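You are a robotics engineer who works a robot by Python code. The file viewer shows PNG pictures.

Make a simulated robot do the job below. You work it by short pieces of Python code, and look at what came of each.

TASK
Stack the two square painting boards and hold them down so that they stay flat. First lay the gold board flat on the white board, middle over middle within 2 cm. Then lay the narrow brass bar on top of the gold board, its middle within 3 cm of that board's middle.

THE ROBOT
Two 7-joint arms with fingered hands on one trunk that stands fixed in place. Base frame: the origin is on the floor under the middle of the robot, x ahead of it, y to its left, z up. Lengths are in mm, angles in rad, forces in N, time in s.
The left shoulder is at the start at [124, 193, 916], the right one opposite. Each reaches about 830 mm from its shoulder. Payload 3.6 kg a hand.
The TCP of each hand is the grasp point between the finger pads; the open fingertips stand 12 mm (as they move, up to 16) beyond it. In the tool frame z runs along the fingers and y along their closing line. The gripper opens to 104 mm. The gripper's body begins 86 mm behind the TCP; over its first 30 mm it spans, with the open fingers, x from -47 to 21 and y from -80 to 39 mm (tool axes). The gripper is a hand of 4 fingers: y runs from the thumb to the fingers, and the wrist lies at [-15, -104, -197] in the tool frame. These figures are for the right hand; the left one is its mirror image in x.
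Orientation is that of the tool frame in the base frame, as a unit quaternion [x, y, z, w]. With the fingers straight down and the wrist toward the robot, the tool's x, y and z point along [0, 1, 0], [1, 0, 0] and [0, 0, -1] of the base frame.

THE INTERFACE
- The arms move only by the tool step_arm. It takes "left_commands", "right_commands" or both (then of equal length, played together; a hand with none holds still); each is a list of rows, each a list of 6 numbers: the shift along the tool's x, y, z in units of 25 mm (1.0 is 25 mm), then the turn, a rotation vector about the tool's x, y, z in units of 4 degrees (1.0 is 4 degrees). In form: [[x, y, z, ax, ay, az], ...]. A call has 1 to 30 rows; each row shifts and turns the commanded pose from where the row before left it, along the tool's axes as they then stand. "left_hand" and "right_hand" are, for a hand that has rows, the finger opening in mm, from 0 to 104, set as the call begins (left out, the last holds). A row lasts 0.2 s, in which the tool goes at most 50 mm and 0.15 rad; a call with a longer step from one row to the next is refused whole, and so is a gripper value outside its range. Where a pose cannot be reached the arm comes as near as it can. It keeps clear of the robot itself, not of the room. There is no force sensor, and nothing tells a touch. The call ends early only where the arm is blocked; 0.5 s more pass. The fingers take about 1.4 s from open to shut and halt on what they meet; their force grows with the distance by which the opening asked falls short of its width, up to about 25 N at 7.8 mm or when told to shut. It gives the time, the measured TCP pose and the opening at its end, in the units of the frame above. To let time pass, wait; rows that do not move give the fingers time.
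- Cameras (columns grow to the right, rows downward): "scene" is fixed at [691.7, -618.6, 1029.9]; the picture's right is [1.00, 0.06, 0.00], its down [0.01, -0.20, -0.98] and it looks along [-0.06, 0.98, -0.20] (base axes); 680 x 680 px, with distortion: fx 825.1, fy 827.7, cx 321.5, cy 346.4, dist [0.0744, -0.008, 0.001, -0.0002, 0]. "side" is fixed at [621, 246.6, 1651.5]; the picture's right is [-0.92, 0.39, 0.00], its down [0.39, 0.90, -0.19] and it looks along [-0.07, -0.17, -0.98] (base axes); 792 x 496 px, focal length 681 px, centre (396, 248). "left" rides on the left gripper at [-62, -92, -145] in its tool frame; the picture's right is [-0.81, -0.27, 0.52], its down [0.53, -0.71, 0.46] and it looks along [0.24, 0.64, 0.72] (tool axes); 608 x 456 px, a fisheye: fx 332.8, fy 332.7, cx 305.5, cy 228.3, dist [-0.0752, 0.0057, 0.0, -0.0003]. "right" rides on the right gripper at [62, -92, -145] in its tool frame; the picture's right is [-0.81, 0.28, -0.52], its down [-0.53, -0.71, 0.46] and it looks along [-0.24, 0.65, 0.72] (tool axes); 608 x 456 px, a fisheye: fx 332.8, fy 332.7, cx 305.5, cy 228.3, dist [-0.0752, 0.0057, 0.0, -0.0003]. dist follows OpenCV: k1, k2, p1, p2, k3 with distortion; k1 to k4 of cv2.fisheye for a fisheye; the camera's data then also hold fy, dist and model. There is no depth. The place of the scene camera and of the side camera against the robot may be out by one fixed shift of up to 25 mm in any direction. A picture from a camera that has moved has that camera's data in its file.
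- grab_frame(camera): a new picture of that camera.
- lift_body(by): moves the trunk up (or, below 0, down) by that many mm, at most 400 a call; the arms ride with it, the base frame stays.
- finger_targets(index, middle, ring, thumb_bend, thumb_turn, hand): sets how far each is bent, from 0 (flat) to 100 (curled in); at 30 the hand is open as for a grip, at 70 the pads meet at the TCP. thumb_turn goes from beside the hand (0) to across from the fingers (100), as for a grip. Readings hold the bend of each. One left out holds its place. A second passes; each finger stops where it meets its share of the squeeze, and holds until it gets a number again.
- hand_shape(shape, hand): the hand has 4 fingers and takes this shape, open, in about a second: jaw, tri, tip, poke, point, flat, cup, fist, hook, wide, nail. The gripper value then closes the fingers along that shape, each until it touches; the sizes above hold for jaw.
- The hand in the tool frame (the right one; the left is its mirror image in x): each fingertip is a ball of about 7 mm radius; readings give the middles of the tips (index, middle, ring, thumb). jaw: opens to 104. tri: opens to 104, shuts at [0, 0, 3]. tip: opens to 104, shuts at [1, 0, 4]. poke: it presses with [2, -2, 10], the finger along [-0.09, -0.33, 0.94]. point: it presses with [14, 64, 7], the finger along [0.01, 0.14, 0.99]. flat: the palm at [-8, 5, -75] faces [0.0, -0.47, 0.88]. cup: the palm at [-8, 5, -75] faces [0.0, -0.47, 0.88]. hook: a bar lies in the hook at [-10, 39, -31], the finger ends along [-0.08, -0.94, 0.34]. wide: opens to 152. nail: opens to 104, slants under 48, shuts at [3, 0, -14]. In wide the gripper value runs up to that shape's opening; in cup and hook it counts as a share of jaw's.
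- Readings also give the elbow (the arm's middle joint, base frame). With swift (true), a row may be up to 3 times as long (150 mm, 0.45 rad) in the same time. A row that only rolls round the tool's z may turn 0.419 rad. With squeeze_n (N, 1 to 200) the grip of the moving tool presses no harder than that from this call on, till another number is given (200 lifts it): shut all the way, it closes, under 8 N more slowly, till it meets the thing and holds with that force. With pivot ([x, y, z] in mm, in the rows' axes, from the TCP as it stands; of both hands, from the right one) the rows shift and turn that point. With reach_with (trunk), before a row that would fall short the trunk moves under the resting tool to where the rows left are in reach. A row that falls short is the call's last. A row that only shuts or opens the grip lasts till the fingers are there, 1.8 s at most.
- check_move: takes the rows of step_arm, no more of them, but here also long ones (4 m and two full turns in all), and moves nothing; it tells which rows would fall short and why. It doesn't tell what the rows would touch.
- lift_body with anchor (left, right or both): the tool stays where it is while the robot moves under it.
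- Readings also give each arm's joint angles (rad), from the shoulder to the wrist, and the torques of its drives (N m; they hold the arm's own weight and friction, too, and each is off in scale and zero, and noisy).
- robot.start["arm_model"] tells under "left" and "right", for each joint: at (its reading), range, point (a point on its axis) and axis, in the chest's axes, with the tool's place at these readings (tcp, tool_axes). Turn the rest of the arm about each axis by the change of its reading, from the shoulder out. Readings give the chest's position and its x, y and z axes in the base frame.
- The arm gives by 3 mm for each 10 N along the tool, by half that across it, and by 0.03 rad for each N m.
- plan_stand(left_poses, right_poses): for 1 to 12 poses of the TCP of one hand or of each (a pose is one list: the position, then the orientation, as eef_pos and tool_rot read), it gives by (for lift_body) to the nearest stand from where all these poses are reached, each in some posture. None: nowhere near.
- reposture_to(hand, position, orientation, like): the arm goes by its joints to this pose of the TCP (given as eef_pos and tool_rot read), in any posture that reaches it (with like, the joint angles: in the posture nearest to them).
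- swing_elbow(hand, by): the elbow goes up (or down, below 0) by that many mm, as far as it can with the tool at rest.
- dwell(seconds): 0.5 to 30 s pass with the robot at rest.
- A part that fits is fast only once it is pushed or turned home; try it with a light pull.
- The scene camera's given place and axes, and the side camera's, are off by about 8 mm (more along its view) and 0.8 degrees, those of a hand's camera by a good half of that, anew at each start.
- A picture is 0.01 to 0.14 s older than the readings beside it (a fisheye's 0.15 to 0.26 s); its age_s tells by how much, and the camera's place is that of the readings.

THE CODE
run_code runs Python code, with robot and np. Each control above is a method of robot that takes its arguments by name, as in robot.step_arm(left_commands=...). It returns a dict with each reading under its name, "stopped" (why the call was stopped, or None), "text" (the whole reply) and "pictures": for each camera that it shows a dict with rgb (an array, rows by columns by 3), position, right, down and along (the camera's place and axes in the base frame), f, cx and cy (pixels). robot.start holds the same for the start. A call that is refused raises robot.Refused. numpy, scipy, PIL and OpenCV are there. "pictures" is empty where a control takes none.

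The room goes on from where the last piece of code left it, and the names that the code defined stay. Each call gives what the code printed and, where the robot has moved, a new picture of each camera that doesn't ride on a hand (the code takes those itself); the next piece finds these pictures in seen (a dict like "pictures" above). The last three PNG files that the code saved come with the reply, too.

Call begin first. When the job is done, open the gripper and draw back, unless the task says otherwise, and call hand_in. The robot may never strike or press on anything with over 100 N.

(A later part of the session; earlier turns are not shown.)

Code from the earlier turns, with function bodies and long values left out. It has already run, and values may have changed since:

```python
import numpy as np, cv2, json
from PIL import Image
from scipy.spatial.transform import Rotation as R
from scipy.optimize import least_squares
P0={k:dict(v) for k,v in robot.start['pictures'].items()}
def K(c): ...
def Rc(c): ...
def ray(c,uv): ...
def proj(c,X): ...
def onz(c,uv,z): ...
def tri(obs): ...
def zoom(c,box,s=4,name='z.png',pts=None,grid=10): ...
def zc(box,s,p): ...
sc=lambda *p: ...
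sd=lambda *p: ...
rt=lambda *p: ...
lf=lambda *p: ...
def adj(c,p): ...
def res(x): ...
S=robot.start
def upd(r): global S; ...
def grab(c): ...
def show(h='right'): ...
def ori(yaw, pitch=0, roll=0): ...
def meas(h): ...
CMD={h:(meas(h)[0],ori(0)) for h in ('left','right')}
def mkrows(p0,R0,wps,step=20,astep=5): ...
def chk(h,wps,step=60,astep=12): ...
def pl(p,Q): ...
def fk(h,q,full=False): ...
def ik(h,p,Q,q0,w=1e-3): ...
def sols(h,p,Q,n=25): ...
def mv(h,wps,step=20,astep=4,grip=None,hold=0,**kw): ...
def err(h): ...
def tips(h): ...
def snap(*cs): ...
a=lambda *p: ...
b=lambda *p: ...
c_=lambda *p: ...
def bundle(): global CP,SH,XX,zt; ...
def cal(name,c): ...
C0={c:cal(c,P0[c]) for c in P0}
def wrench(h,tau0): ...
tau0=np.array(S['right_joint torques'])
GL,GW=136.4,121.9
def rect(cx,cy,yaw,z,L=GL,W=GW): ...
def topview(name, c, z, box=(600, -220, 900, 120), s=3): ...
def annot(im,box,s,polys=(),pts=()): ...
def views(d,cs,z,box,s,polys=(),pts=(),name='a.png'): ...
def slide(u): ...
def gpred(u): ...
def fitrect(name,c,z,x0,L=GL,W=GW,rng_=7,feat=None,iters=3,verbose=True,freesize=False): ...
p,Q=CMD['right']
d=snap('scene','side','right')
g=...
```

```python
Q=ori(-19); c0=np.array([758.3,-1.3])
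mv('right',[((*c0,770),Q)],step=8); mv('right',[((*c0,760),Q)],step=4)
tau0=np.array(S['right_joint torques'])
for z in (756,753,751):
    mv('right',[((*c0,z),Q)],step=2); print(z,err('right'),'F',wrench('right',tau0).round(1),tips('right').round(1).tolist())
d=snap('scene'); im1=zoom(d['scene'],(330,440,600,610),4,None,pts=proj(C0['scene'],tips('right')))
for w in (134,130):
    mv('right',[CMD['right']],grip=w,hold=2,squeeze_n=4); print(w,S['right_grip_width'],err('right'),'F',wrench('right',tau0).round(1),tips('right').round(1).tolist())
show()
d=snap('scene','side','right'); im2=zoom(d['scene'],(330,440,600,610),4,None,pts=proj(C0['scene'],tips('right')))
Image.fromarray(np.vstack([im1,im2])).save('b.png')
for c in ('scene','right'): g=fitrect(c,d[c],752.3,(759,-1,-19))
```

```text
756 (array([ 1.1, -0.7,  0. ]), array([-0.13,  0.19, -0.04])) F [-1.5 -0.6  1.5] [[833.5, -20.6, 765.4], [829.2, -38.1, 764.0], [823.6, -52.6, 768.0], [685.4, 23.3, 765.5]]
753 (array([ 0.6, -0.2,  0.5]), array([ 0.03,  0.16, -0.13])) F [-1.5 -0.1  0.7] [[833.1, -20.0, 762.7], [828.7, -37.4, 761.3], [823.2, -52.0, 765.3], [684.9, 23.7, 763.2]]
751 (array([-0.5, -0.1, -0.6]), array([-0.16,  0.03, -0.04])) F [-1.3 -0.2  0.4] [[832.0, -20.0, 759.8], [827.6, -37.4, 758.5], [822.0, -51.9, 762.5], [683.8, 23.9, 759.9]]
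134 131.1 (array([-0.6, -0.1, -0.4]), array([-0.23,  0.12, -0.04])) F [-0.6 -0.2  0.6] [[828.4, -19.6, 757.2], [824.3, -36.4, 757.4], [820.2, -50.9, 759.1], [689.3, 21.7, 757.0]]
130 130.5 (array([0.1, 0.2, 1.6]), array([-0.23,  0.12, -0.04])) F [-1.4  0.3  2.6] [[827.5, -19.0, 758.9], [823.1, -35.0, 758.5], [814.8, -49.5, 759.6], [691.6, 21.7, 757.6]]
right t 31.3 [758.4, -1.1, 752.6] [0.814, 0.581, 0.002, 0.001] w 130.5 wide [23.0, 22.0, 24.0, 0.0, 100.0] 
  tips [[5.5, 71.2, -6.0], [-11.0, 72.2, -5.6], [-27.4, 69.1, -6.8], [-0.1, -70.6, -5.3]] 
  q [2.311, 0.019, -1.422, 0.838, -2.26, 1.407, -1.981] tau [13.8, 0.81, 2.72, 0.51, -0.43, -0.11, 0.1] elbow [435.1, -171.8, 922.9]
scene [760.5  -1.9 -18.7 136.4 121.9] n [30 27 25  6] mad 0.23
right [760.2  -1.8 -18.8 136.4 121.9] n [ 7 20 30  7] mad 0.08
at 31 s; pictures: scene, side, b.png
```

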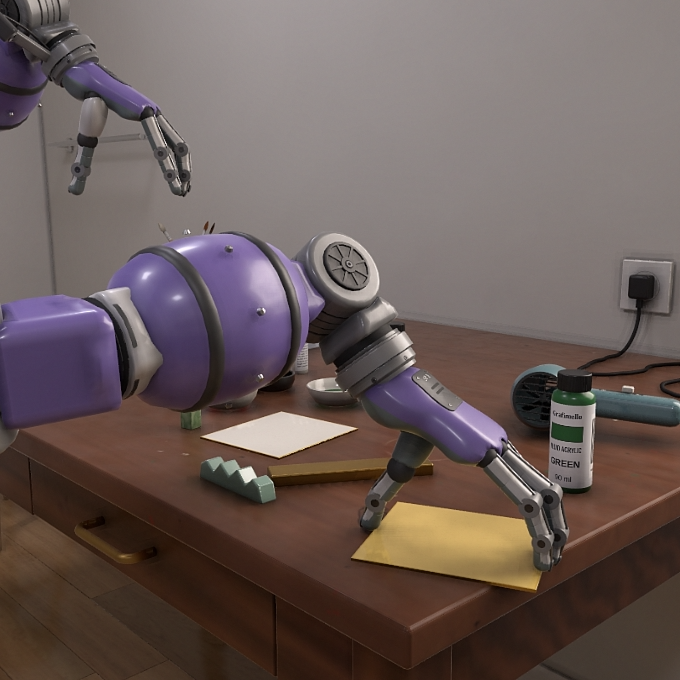

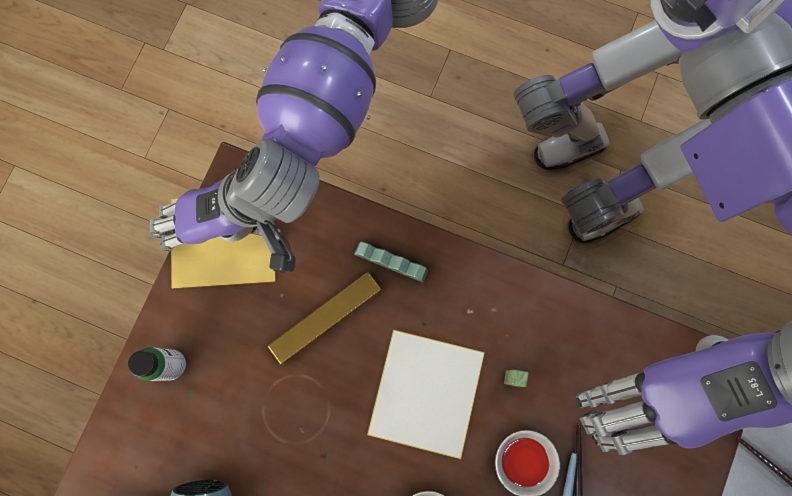

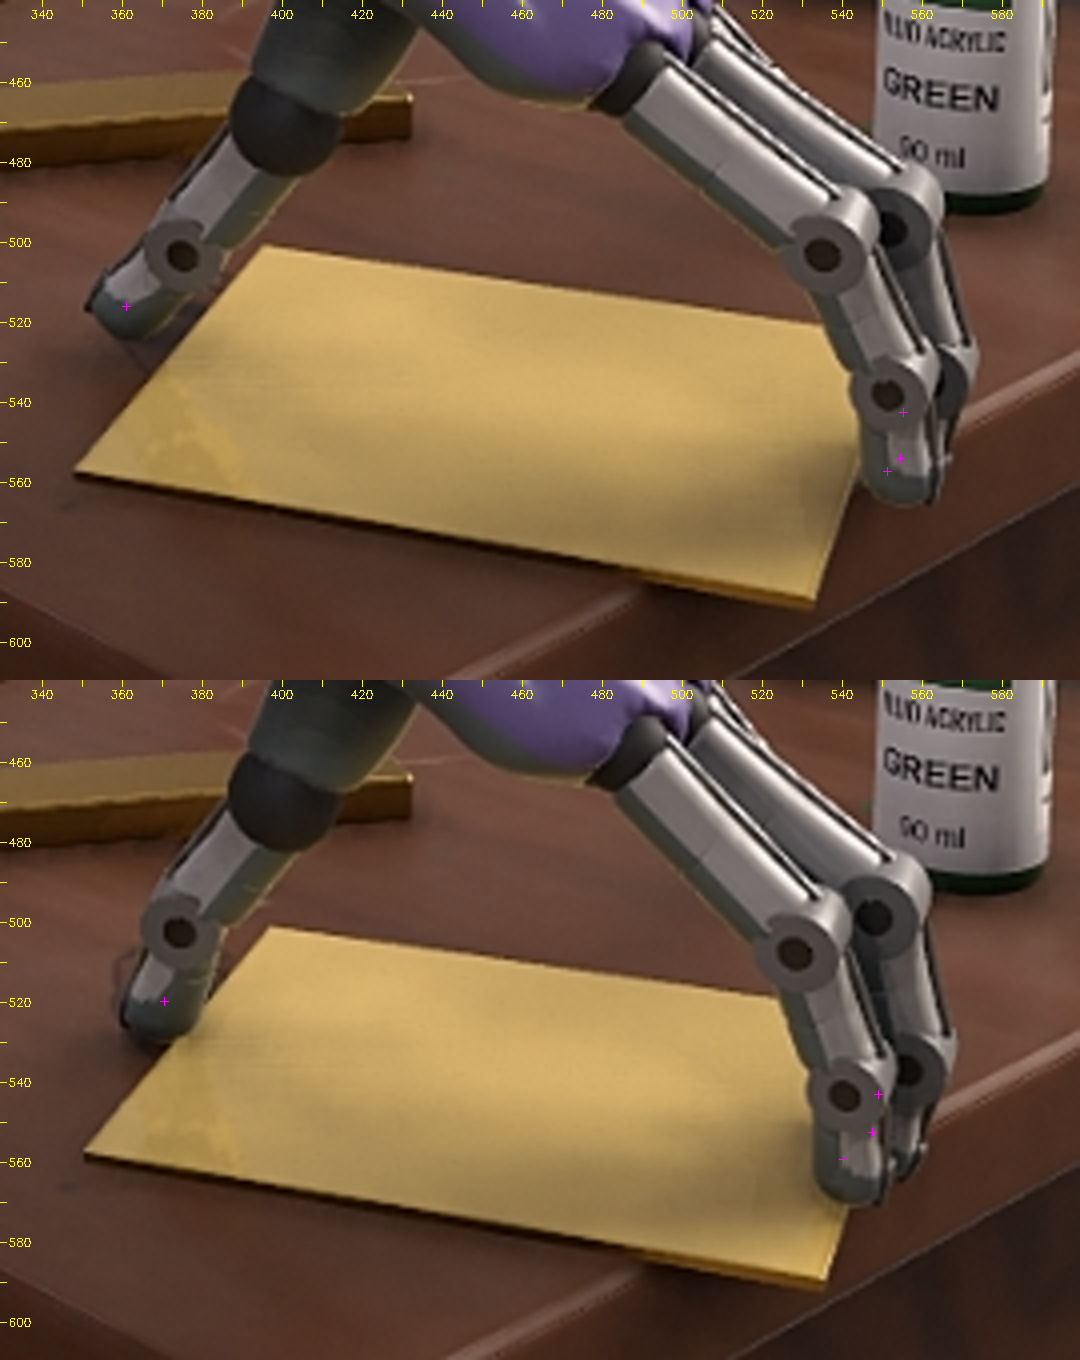

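```python
mv('right',[((752,-8,751),ori(-31))],step=2,astep=2); show(); print(err('right'),wrench('right',tau0).round(1),tips('right').round(1).tolist())
d=snap('scene','side','right')
for c in ('scene','right'): g=fitrect(c,d[c],752.3,(754,-9,-31))
views(d,['side','scene','right'],752.3,(630,-180,870,100),2,[rect(*g,752.3)],tips('right'))
```

```text
right t 33.2 [752.9, -8.7, 753.1] [0.87, 0.493, 0.003, 0.002] w 129.4 wide [23.0, 22.0, 24.0, 0.0, 100.0] 
  tips [[5.6, 71.1, -4.9], [-10.2, 73.1, -4.1], [-27.1, 68.0, -4.5], [-0.1, -70.6, -5.3]] 
  q [2.323, -0.03, -1.442, 0.778, -2.286, 1.515, -1.81] tau [13.46, 0.18, 2.97, 0.73, -0.37, 0.33, 0.11] elbow [434.2, -156.7, 922.2]
(array([ 0.9, -0.7,  2.1]), array([-0.37,  0.19, -0.08])) [1.  1.1 1.8] [[816.7, -40.4, 758.5], [810.3, -55.0, 757.6], [797.3, -66.9, 757.9], [692.2, 27.5, 757.9]]
scene [756.2  -7.1 -26.8 136.4 121.9] n [30 30 19  8] mad 0.23
right [755.1  -5.5 -27.  136.4 121.9] n [ 0 21 30 10] mad 0.21
at 33 s; pictures: scene, side, a.png
```

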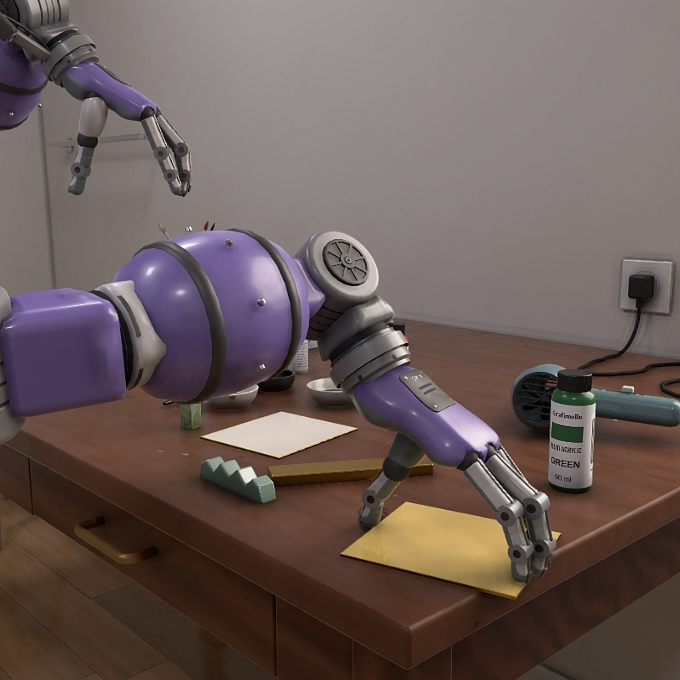

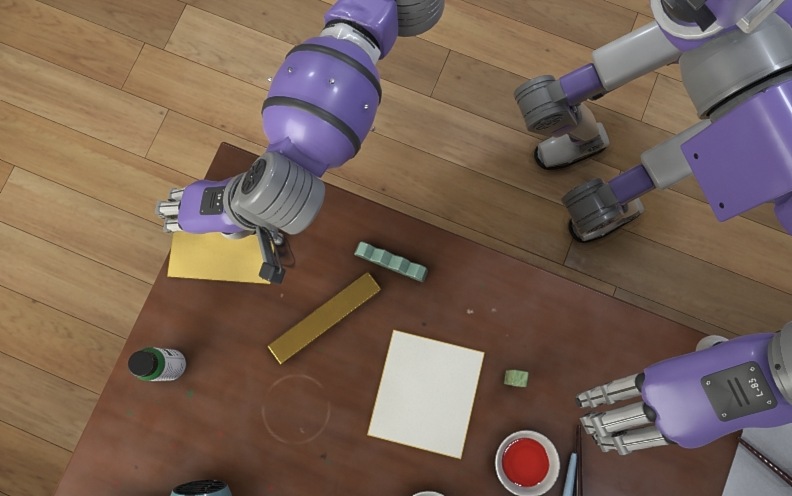

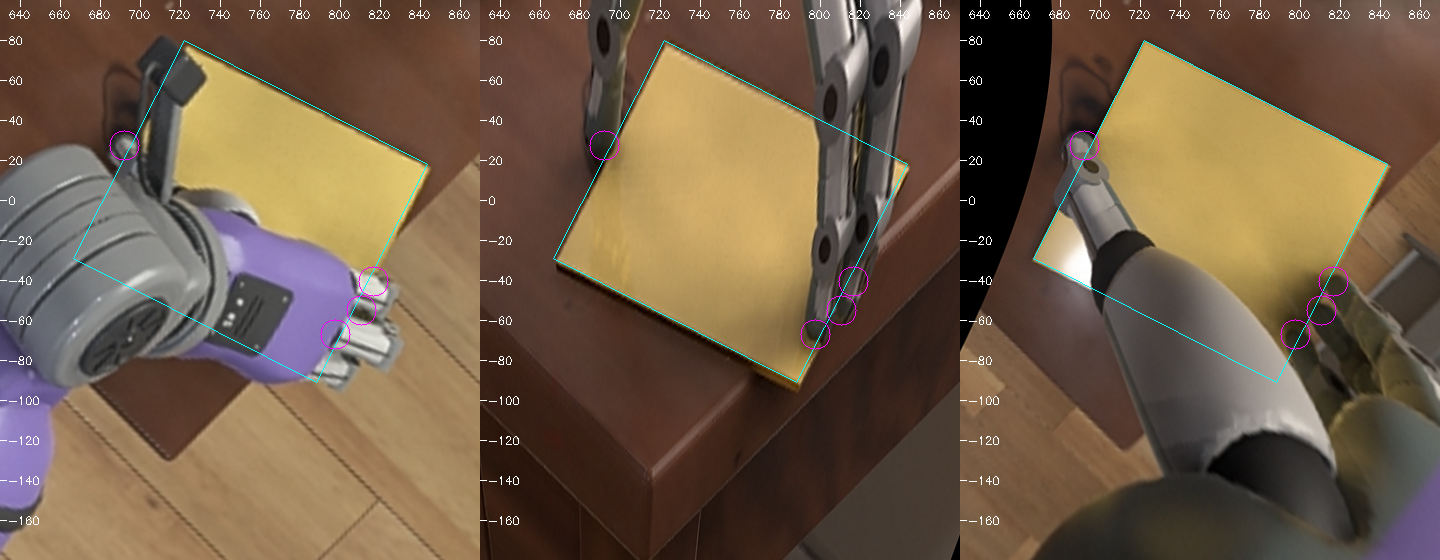

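```python
chk('right',[((738,-22,751),ori(-48)),((722,-38,751),ori(-66)),((712,-48,751),ori(-76))],step=4,astep=2.5)
mv('right',[((738,-22,751),ori(-48))],step=3,astep=2); show(); print(err('right'),wrench('right',tau0).round(1),tips('right').round(1).tolist())
d=snap('scene','side','right')
for c in ('scene','right'): g=fitrect(c,d[c],752.3,(742,-20,-43),rng_=10)
views(d,['side','scene','right'],752.3,(630,-180,870,100),2,[rect(*g,752.3)],tips('right'))
```

```text
19 rows: every row is in reach
right fingertips at the last pose, as now bent (base frame): [[736.0, -116.0, 757.0], [721.0, -122.0, 756.0], [703.0, -121.0, 757.0], [696.0, 19.0, 757.0]]
right t 35.6 [739.7, -23.0, 753.3] [0.933, 0.359, 0.001, 0.003] w 129.2 wide [24.0, 22.0, 21.0, 0.0, 100.0] 
  tips [[5.6, 71.1, -4.9], [-10.2, 73.1, -4.1], [-27.7, 72.0, -7.8], [0.8, -71.5, -4.6]] 
  q [2.354, -0.094, -1.506, 0.679, -2.243, 1.651, -1.581] tau [12.68, 1.36, 2.6, 0.17, -0.36, 0.48, 0.01] elbow [429.3, -133.6, 930.1]
(array([ 1.7, -1. ,  2.3]), array([-0.36, -0.02, -0.09])) [0.9 2.5 3.4] [[791.5, -72.0, 758.6], [781.1, -84.1, 757.9], [767.4, -95.0, 761.6], [692.3, 30.6, 757.4]]
scene [748.4 -13.9 -39.  136.4 121.9] n [30 15 12  0] mad 0.57
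right [749.1 -16.5 -37.8 136.4 121.9] n [ 0 19 30 18] mad 0.25
at 36 s; pictures: scene, side, a.png
```

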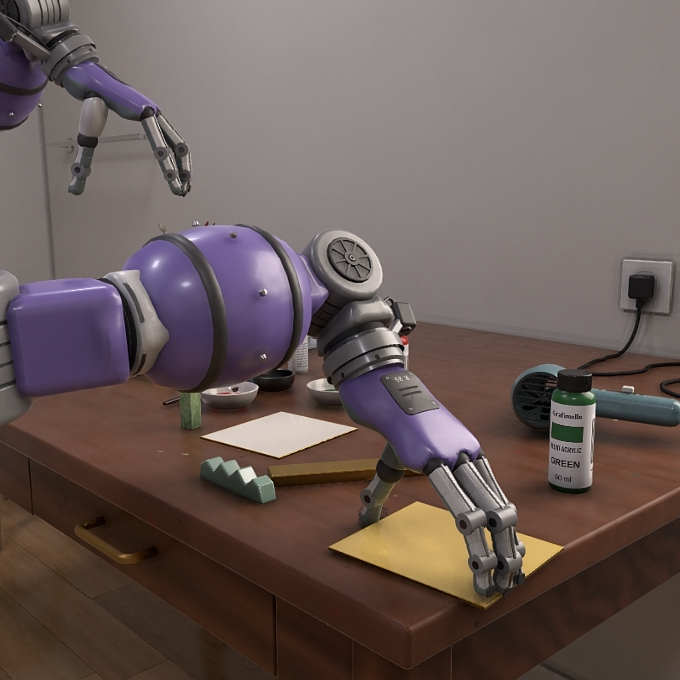

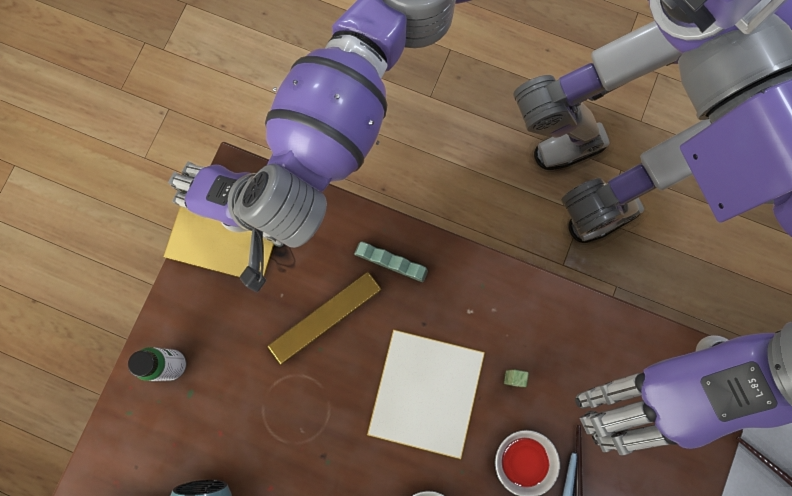

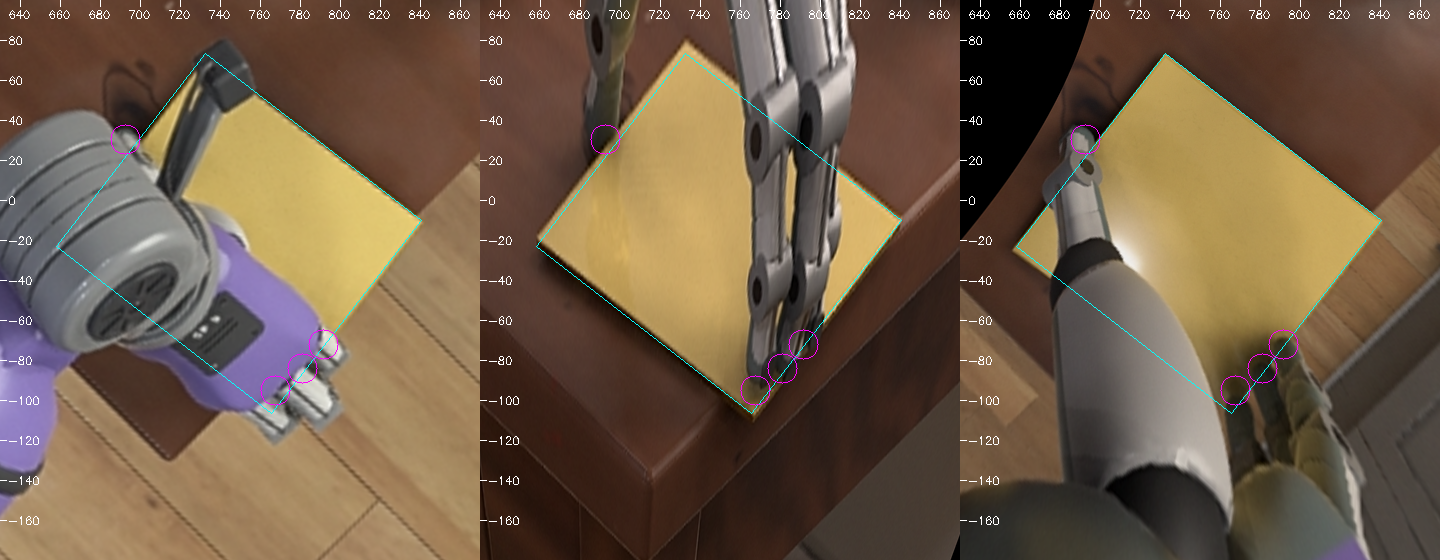

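```python
p,Q=CMD['right']
mv('right',[(p+[0,0,6],Q),(p+[0,0,20],Q)],step=2)
mv('right',[((749,-16,775),ori(-38,2.5))],grip=146,step=5,hold=1)
d=snap('scene','side','right')
gs=[fitrect(c,d[c],752.3,(749,-16,-38),rng_=8) for c in ('scene','right','side')]
g=np.mean(gs[:2],0); print(g)
def edged(p): 
    p=np.array(p); return np.stack([(p[...,0]-p[...,1]-846.7)/2**.5,(582.8-p[...,0]-p[...,1])/2**.5],-1)  # >0 beyond side edge / front edge
Q=ori(g[2],2.5); c0=g[:2]
mv('right',[((*c0,760),Q)],step=4); tau0=np.array(S['right_joint torques'])
print(edged(tips('right')).round(1).tolist())
for z in (754,750,748):
    mv('right',[((*c0,z),Q)],step=2); print(z,err('right'),'F',wrench('right',tau0).round(1),tips('right').round(1).tolist())
d=snap('scene'); im1=zoom(d['scene'],(320,450,590,620),4,None,pts=proj(C0['scene'],tips('right')))
for w in (136,130):
    mv('right',[CMD['right']],grip=w,hold=2,squeeze_n=4); print(w,S['right_grip_width'],err('right'),'F',wrench('right',tau0).round(1),tips('right').round(1).tolist())
show(); print(edged(tips('right')).round(1).tolist())
d=snap('scene','side','right'); im2=zoom(d['scene'],(320,450,590,620),4,None,pts=proj(C0['scene'],tips('right')))
Image.fromarray(np.vstack([im1,im2])).save('b.png')
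for c in ('scene','right'): g2=fitrect(c,d[c],752.3,g)
```

```text
scene [748.1 -16.4 -38.9 136.4 121.9] n [30 30 22 30] mad 0.22
right [748.5 -13.4 -37.3 136.4 121.9] n [ 6 24 30 28] mad 0.04
side [748.3 -17.  -38.9 136.4 121.9] n [ 0 15 25 13] mad 0.27
[748.30399757 -14.86237105 -38.08249251]
[[21.5, -122.7], [24.6, -106.2], [26.5, -88.9], [-136.4, -96.6]]
754 (array([-0.4, -0.4,  2.1]), array([-0.09,  0.02, -0.19])) F [-0.3  0.6  1.2] [[814.5, -59.0, 765.3], [804.9, -72.9, 763.5], [794.0, -86.4, 768.0], [684.3, 34.2, 772.4]]
750 (array([-0.5, -0.6, -0.6]), array([-0.09,  0.02, -0.19])) F [0.  0.4 0.3] [[814.4, -59.2, 758.6], [804.8, -73.1, 756.8], [793.9, -86.6, 761.3], [684.2, 34.0, 765.7]]
748 (array([ 1.3, -0.6, -0.9]), array([ 0.01,  0.07, -0.19])) F [-0.5  0.3  0.7] [[816.2, -59.2, 756.1], [806.6, -73.1, 754.4], [795.7, -86.6, 758.9], [686.0, 34.0, 763.5]]
136 136.8 (array([ 1.3, -0.6, -0.6]), array([-0.04, -0.08, -0.19])) F [ 0.  -0.1 -0.4] [[812.3, -55.4, 750.5], [802.2, -71.2, 751.1], [792.6, -83.6, 753.9], [690.6, 30.7, 758.5]]
130 129.9 (array([-0.2, -1.1,  0.7]), array([ 0.27,  0.07, -0.19])) F [ 0.7 -0.   1.9] [[807.7, -54.4, 750.4], [798.7, -68.7, 749.6], [785.9, -81.6, 751.2], [691.0, 28.5, 756.7]]
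right t 45.9 [748.1, -16.0, 748.7] [0.898, 0.439, -0.01, -0.022] w 129.9 wide [25.0, 23.0, 23.0, 0.0, 100.0] 
  tips [[6.3, 70.4, -5.1], [-10.5, 72.2, -4.4], [-28.6, 69.9, -5.9], [0.1, -72.7, -4.5]] 
  q [2.349, -0.073, -1.487, 0.665, -2.199, 1.541, -1.756] tau [13.53, -0.95, 2.36, 0.45, -0.39, 0.07, -0.08] elbow [433.7, -138.7, 930.5]
[[10.8, -120.5], [14.7, -104.1], [14.7, -85.9], [-130.3, -96.7]]
scene [745.  -14.3 -38.8 136.4 121.9] n [30 25 19 11] mad 0.21
right [744.8 -14.2 -39.  136.4 121.9] n [ 9 25 30 14] mad 0.09
at 46 s; pictures: scene, side, b.png
```

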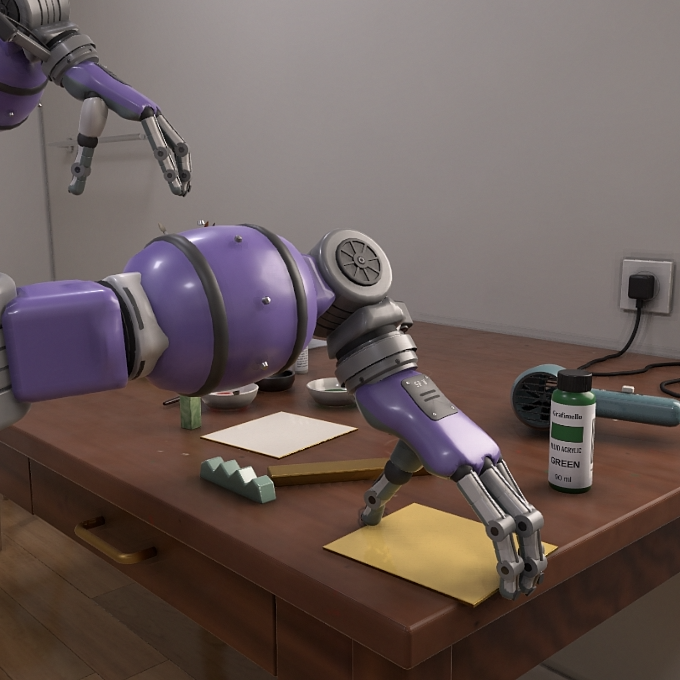

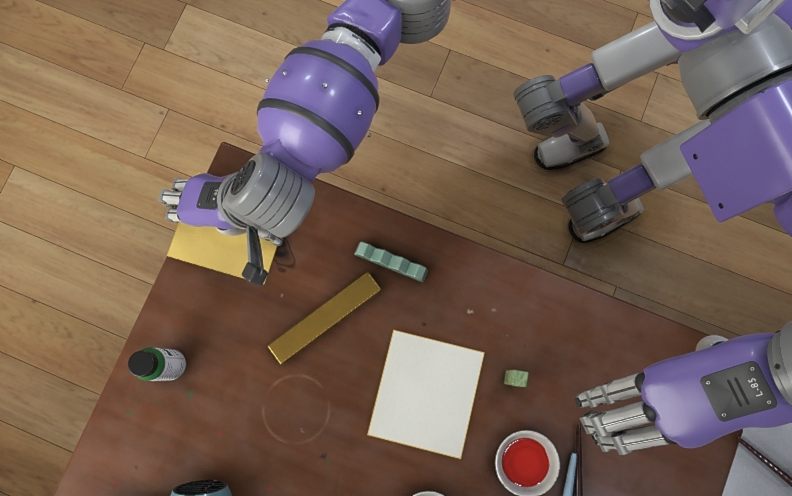

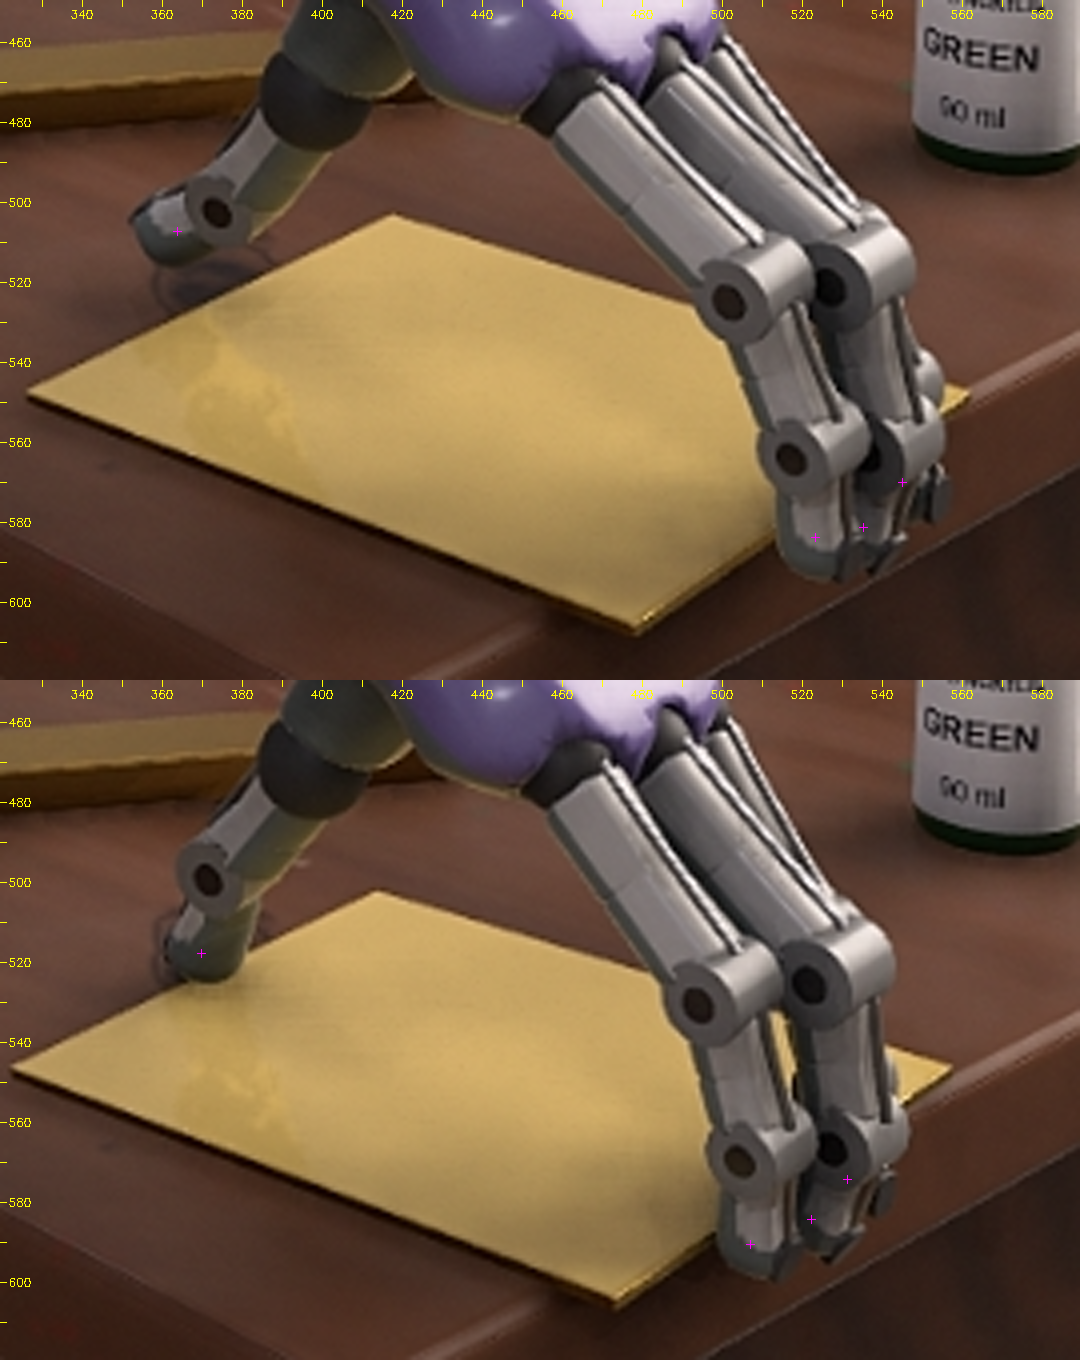

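```python
chk('right',[((735,-41,748),ori(-58,2.5)),((724,-70,748),ori(-72,2.5)),((720,-80,748),ori(-80,2.5))],step=4,astep=2.5)
mv('right',[((735,-41,748),ori(-58,2.5))],step=2.5,astep=2); show(); print(err('right'),wrench('right',tau0).round(1),tips('right').round(1).tolist(),edged(tips('right')).round(1).tolist())
d=snap('scene','side','right')
for c in ('scene','right'): g=fitrect(c,d[c],752.3,(733,-38,-57),rng_=10)
views(d,['side','scene','right'],752.3,(630,-180,870,100),2,[rect(*g,752.3)],tips('right'))
```

```text
20 rows: every row is in reach
right fingertips at the last pose, as now bent (base frame): [[738.0, -149.0, 750.0], [722.0, -154.0, 750.0], [705.0, -155.0, 751.0], [708.0, -10.0, 757.0]]
right t 48.8 [734.7, -41.9, 750.2] [0.961, 0.274, -0.006, -0.022] w 130.9 wide [23.0, 23.0, 21.0, 0.0, 100.0] 
  tips [[6.1, 72.0, -4.5], [-10.5, 72.2, -4.4], [-27.4, 73.1, -8.3], [0.4, -72.9, -6.4]] 
  q [2.358, -0.131, -1.499, 0.532, -2.203, 1.693, -1.524] tau [14.37, 0.42, 2.0, 0.67, -0.72, 0.01, 0.05] elbow [429.5, -123.7, 933.2]
(array([-0.3, -0.9,  2.2]), array([0.11, 0.04, 0.17])) [-0.1  0.9  0.9] [[777.9, -100.0, 751.4], [763.9, -108.9, 751.3], [750.1, -118.7, 755.1], [696.8, 19.9, 759.9]] [[22.1, -67.3], [18.5, -51.1], [15.7, -34.4], [-120.1, -94.7]]
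scene [741.2 -27.2 -46.7 136.4 121.9] n [30 24 13 13] mad 0.19
right [740.5 -27.  -47.2 136.4 121.9] n [ 6 22 30 21] mad 0.27
at 49 s; pictures: scene, side, a.png
```

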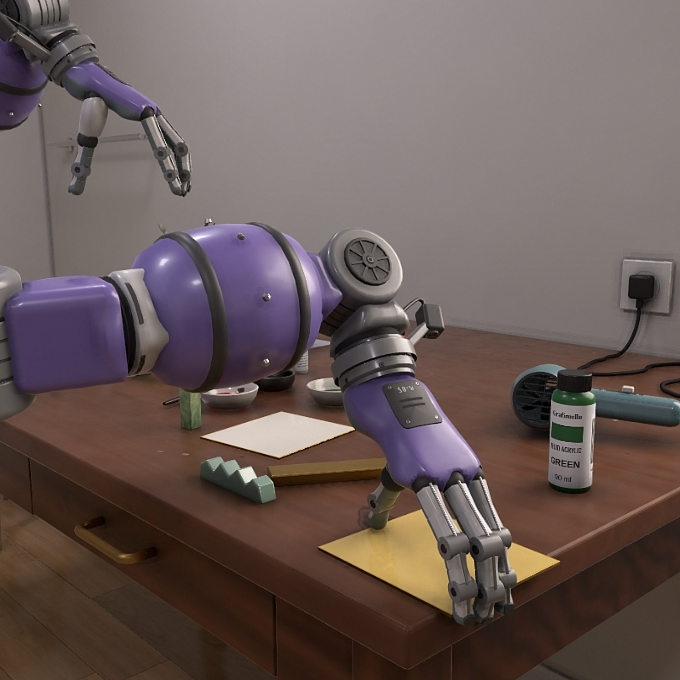

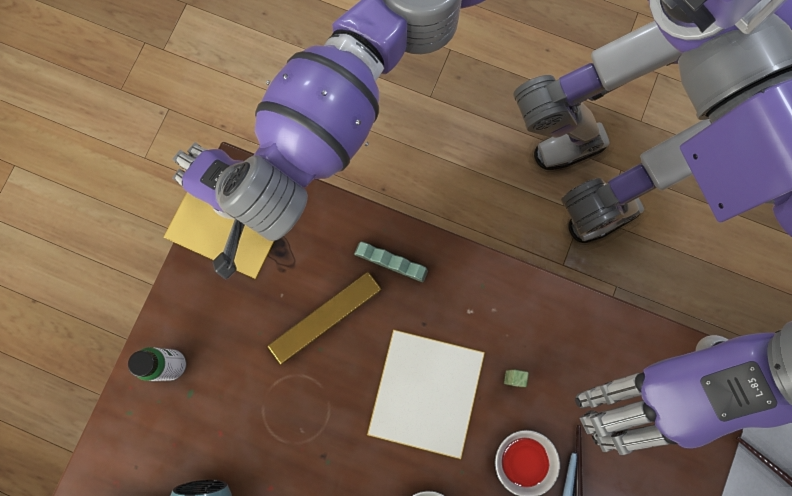

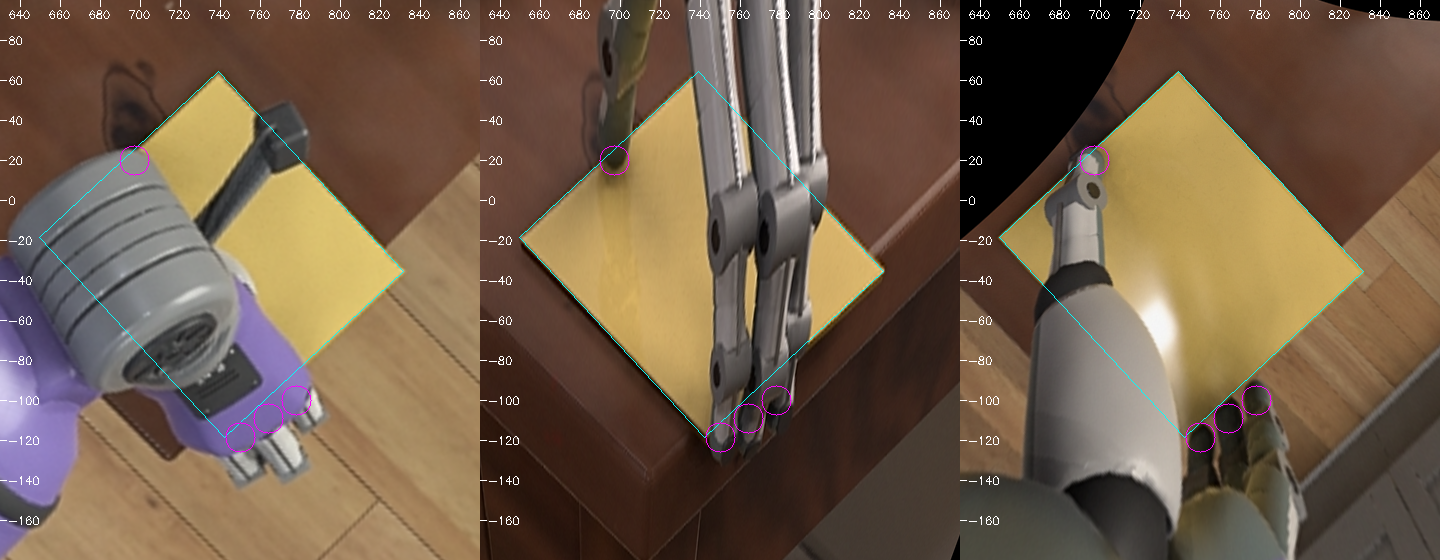

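```python
p,Q=CMD['right']
mv('right',[(p+[1.5,-2,4],Q)],step=2,grip=142,hold=3,squeeze_n=200)
mv('right',[(p+[2,-3,30],Q),(p+[0,0,70],Q)],step=10)
upd(robot.hand_shape(shape='poke',hand='right')); show()
chk('right',[((790,-30,820),ori(0,-20)),((838,-28,800),ori(0,-20)),((838,-28,755),ori(0,-20)),((790,-110,755),ori(0,-20))],step=20,astep=5)
d=snap('scene','side','right')
gs=[fitrect(c,d[c],752.3,(741,-27,-47),rng_=8) for c in ('scene','right','side')]
Image.fromarray(d['right']['rgb']).save('a.png')
```

```text
right t 53.8 [735.2, -41.9, 818.2] [0.961, 0.275, -0.007, -0.02] w 0.0 poke [69.0, 92.0, 91.0, 100.0, 92.0] 
  tips [[2.1, 4.7, 4.0], [-8.9, -3.4, -44.6], [-25.6, -7.6, -49.3], [12.0, 0.7, -39.1]] 
  q [2.484, -0.227, -1.484, 0.325, -2.173, 1.717, -1.67] tau [14.48, 0.84, 0.67, 0.14, -0.62, 0.11, 0.01] elbow [415.3, -94.6, 969.2]
24 rows: every row is in reach
right fingertips at the last pose, as now bent (base frame): [[796.0, -109.0, 753.0], [773.0, -120.0, 797.0], [767.0, -136.0, 799.0], [778.0, -99.0, 792.0]]
scene [740.8 -26.9 -46.5 136.4 121.9] n [30 30 30 30] mad 0.23
right [740.4 -24.8 -46.8 136.4 121.9] n [30 30 30 21] mad 0.24
side [741.1 -27.6 -46.5 136.4 121.9] n [ 2 30 22 19] mad 0.25
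at 54 s; pictures: scene, side, a.png
```

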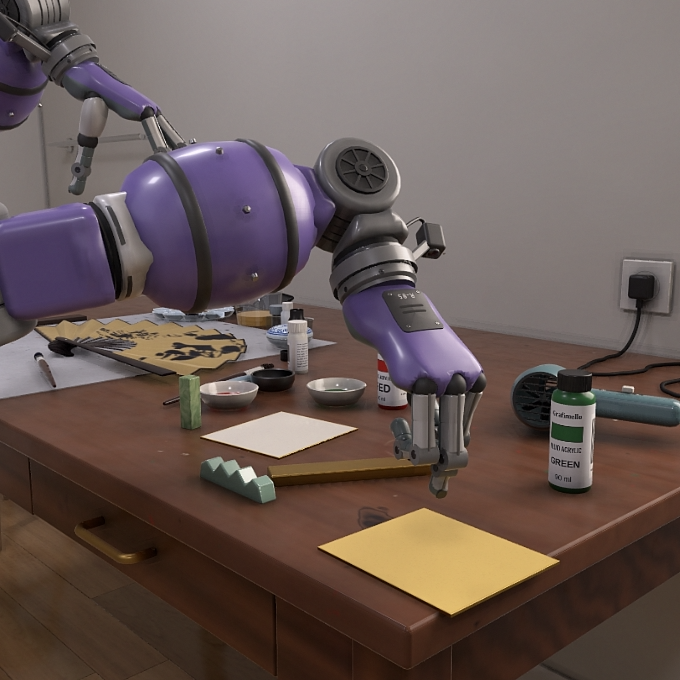

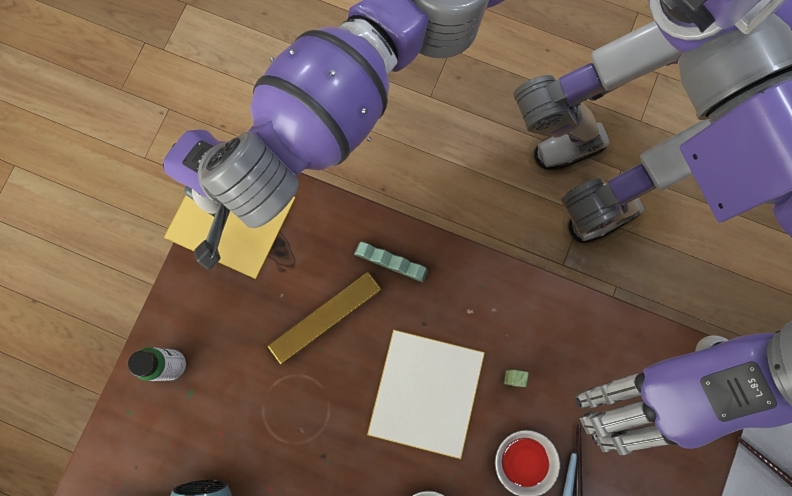

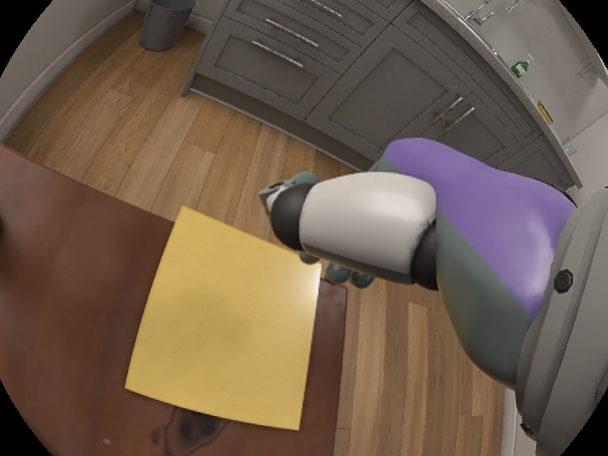

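```python
def simpush(g,path,rho=70,mu=.8,rb=7):
    c=np.array(g[:2],float);th=np.radians(g[2]);out=[]
    for A,B in zip(path[:-1],path[1:]):
        A=np.array(A,float);B=np.array(B,float);n_=int(np.linalg.norm(B-A)/.2)+1;dp=(B-A)/n_
        for i in range(n_):
            f=A+dp*(i+1);ex=np.array([np.cos(th),np.sin(th)]);ey=np.array([-ex[1],ex[0]])
            v=(f-c)@ey;u=(f-c)@ex
            if v>GW/2+rb: continue
            r=ex*u+ey*GW/2;rp=np.array([-r[1],r[0]]);M=np.eye(2)+np.outer(rp,rp)/rho**2
            F_=np.linalg.solve(M,dp);fn=-F_@ey;ft=F_@ex
            if abs(ft)>mu*fn:
                F_=-ey+np.sign(ft)*mu*ex;F_*= (dp@ey)/((M@F_)@ey)
            c+=F_;th+=rp@F_/rho**2
        out.append((*c.round(1),round(np.degrees(th),1),round(u,1)))
    return out
g=np.array([740.9,-27,-46.5])
path=[(839,-21),(832,-28),(822,-52),(810,-85),(795,-118),(785,-135)]
for rho in (55,75): 
    for mu in (.4,1): print(rho,mu,np.array(simpush(g,path,rho,mu)).tolist())
Qp=ori(0,-20)
def tipgo(h,pts,Q,k=0,**kw):
    off=Q.apply(S[h+'_fingertips'][k]); return mv(h,[(np.array(p,float)-off,Q) for p in pts],**kw)
tipgo('right',[(790,-30,820),(839,-21,790)],Qp,step=15)
tipgo('right',[(839,-21,765)],Qp,step=6); tipgo('right',[(839,-21,754.5)],Qp,step=3); show(); print(err('right'),tips('right')[0].round(1),edged(tips('right')[0]))
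d=snap('scene'); im1=zoom(d['scene'],(310,460,620,630),4,None,pts=proj(C0['scene'],tips('right')))
tipgo('right',[(832,-28,754.5),(822,-52,754.5)],Qp,step=2.5); print(err('right'),tips('right')[0].round(1))
d=snap('scene','side','right'); im2=zoom(d['scene'],(310,460,620,630),4,None,pts=proj(C0['scene'],tips('right')))
Image.fromarray(np.vstack([im1,im2])).save('b.png')
gs=[fitrect(c,d[c],752.3,(736,-38,-57),rng_=10) for c in ('scene','right','side')]
views(d,['side','scene','right'],752.3,(630,-180,870,100),2,[rect(*gs[0],752.3)],tips('right')[:1])
```

```text
55 0.4 [[739.5, -27.6, -47.5, 62.8], [732.3, -33.8, -59.4, 61.5], [725.9, -40.3, -73.5, 66.9], [720.2, -43.9, -84.9, 80.5], [717.6, -45.1, -90.4, 89.6]]
55 1 [[739.2, -27.4, -47.4, 63.3], [732.0, -33.6, -59.2, 61.9], [727.9, -42.2, -74.7, 63.0], [723.6, -48.1, -87.2, 73.3], [721.4, -50.3, -93.0, 81.3]]
75 0.4 [[739.1, -27.7, -47.2, 63.3], [731.1, -37.4, -56.7, 62.2], [722.1, -47.9, -68.3, 67.1], [713.1, -55.0, -78.7, 77.9], [708.5, -57.7, -84.0, 85.0]]
75 1 [[739.1, -27.7, -47.2, 63.3], [731.1, -37.4, -56.7, 62.2], [725.0, -51.0, -69.7, 61.5], [718.2, -62.5, -81.7, 66.2], [714.2, -67.4, -87.6, 70.6]]
right t 60.8 [837.5, -24.0, 757.6] [0.699, 0.694, 0.121, 0.123] w 0.0 poke [71.0, 93.0, 95.0, 100.0, 100.0] 
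  tips [[1.7, 0.1, 3.2], [-9.7, -4.3, -46.9], [-25.2, -7.5, -55.8], [6.9, -3.1, -41.0]] 
  q [2.309, 0.134, -1.599, 0.853, -2.363, 0.88, -2.103] tau [15.07, -0.13, 3.46, 0.47, -0.69, -0.43, 0.14] elbow [438.1, -205.6, 913.9]
(array([-0.3, -1.3,  0.1]), array([ 0.13, -0.23,  0.37])) [838.7 -22.3 754.6] [  10.11717411 -165.16657657]
(array([-0.3,  1. ,  0.7]), array([ 0.13, -0.23,  0.37])) [821.7 -51.  755.2]
scene [729.7 -36.2 -55.  136.4 121.9] n [30 30 29 29] mad 0.25
right [729.  -37.1 -54.5 136.4 121.9] n [ 0 14 28  7] mad 0.02
side [733.9 -34.4 -54.8 136.4 121.9] n [ 8 30  1  1] mad 0.5
at 64 s; pictures: scene, side, b.png, a.png
```

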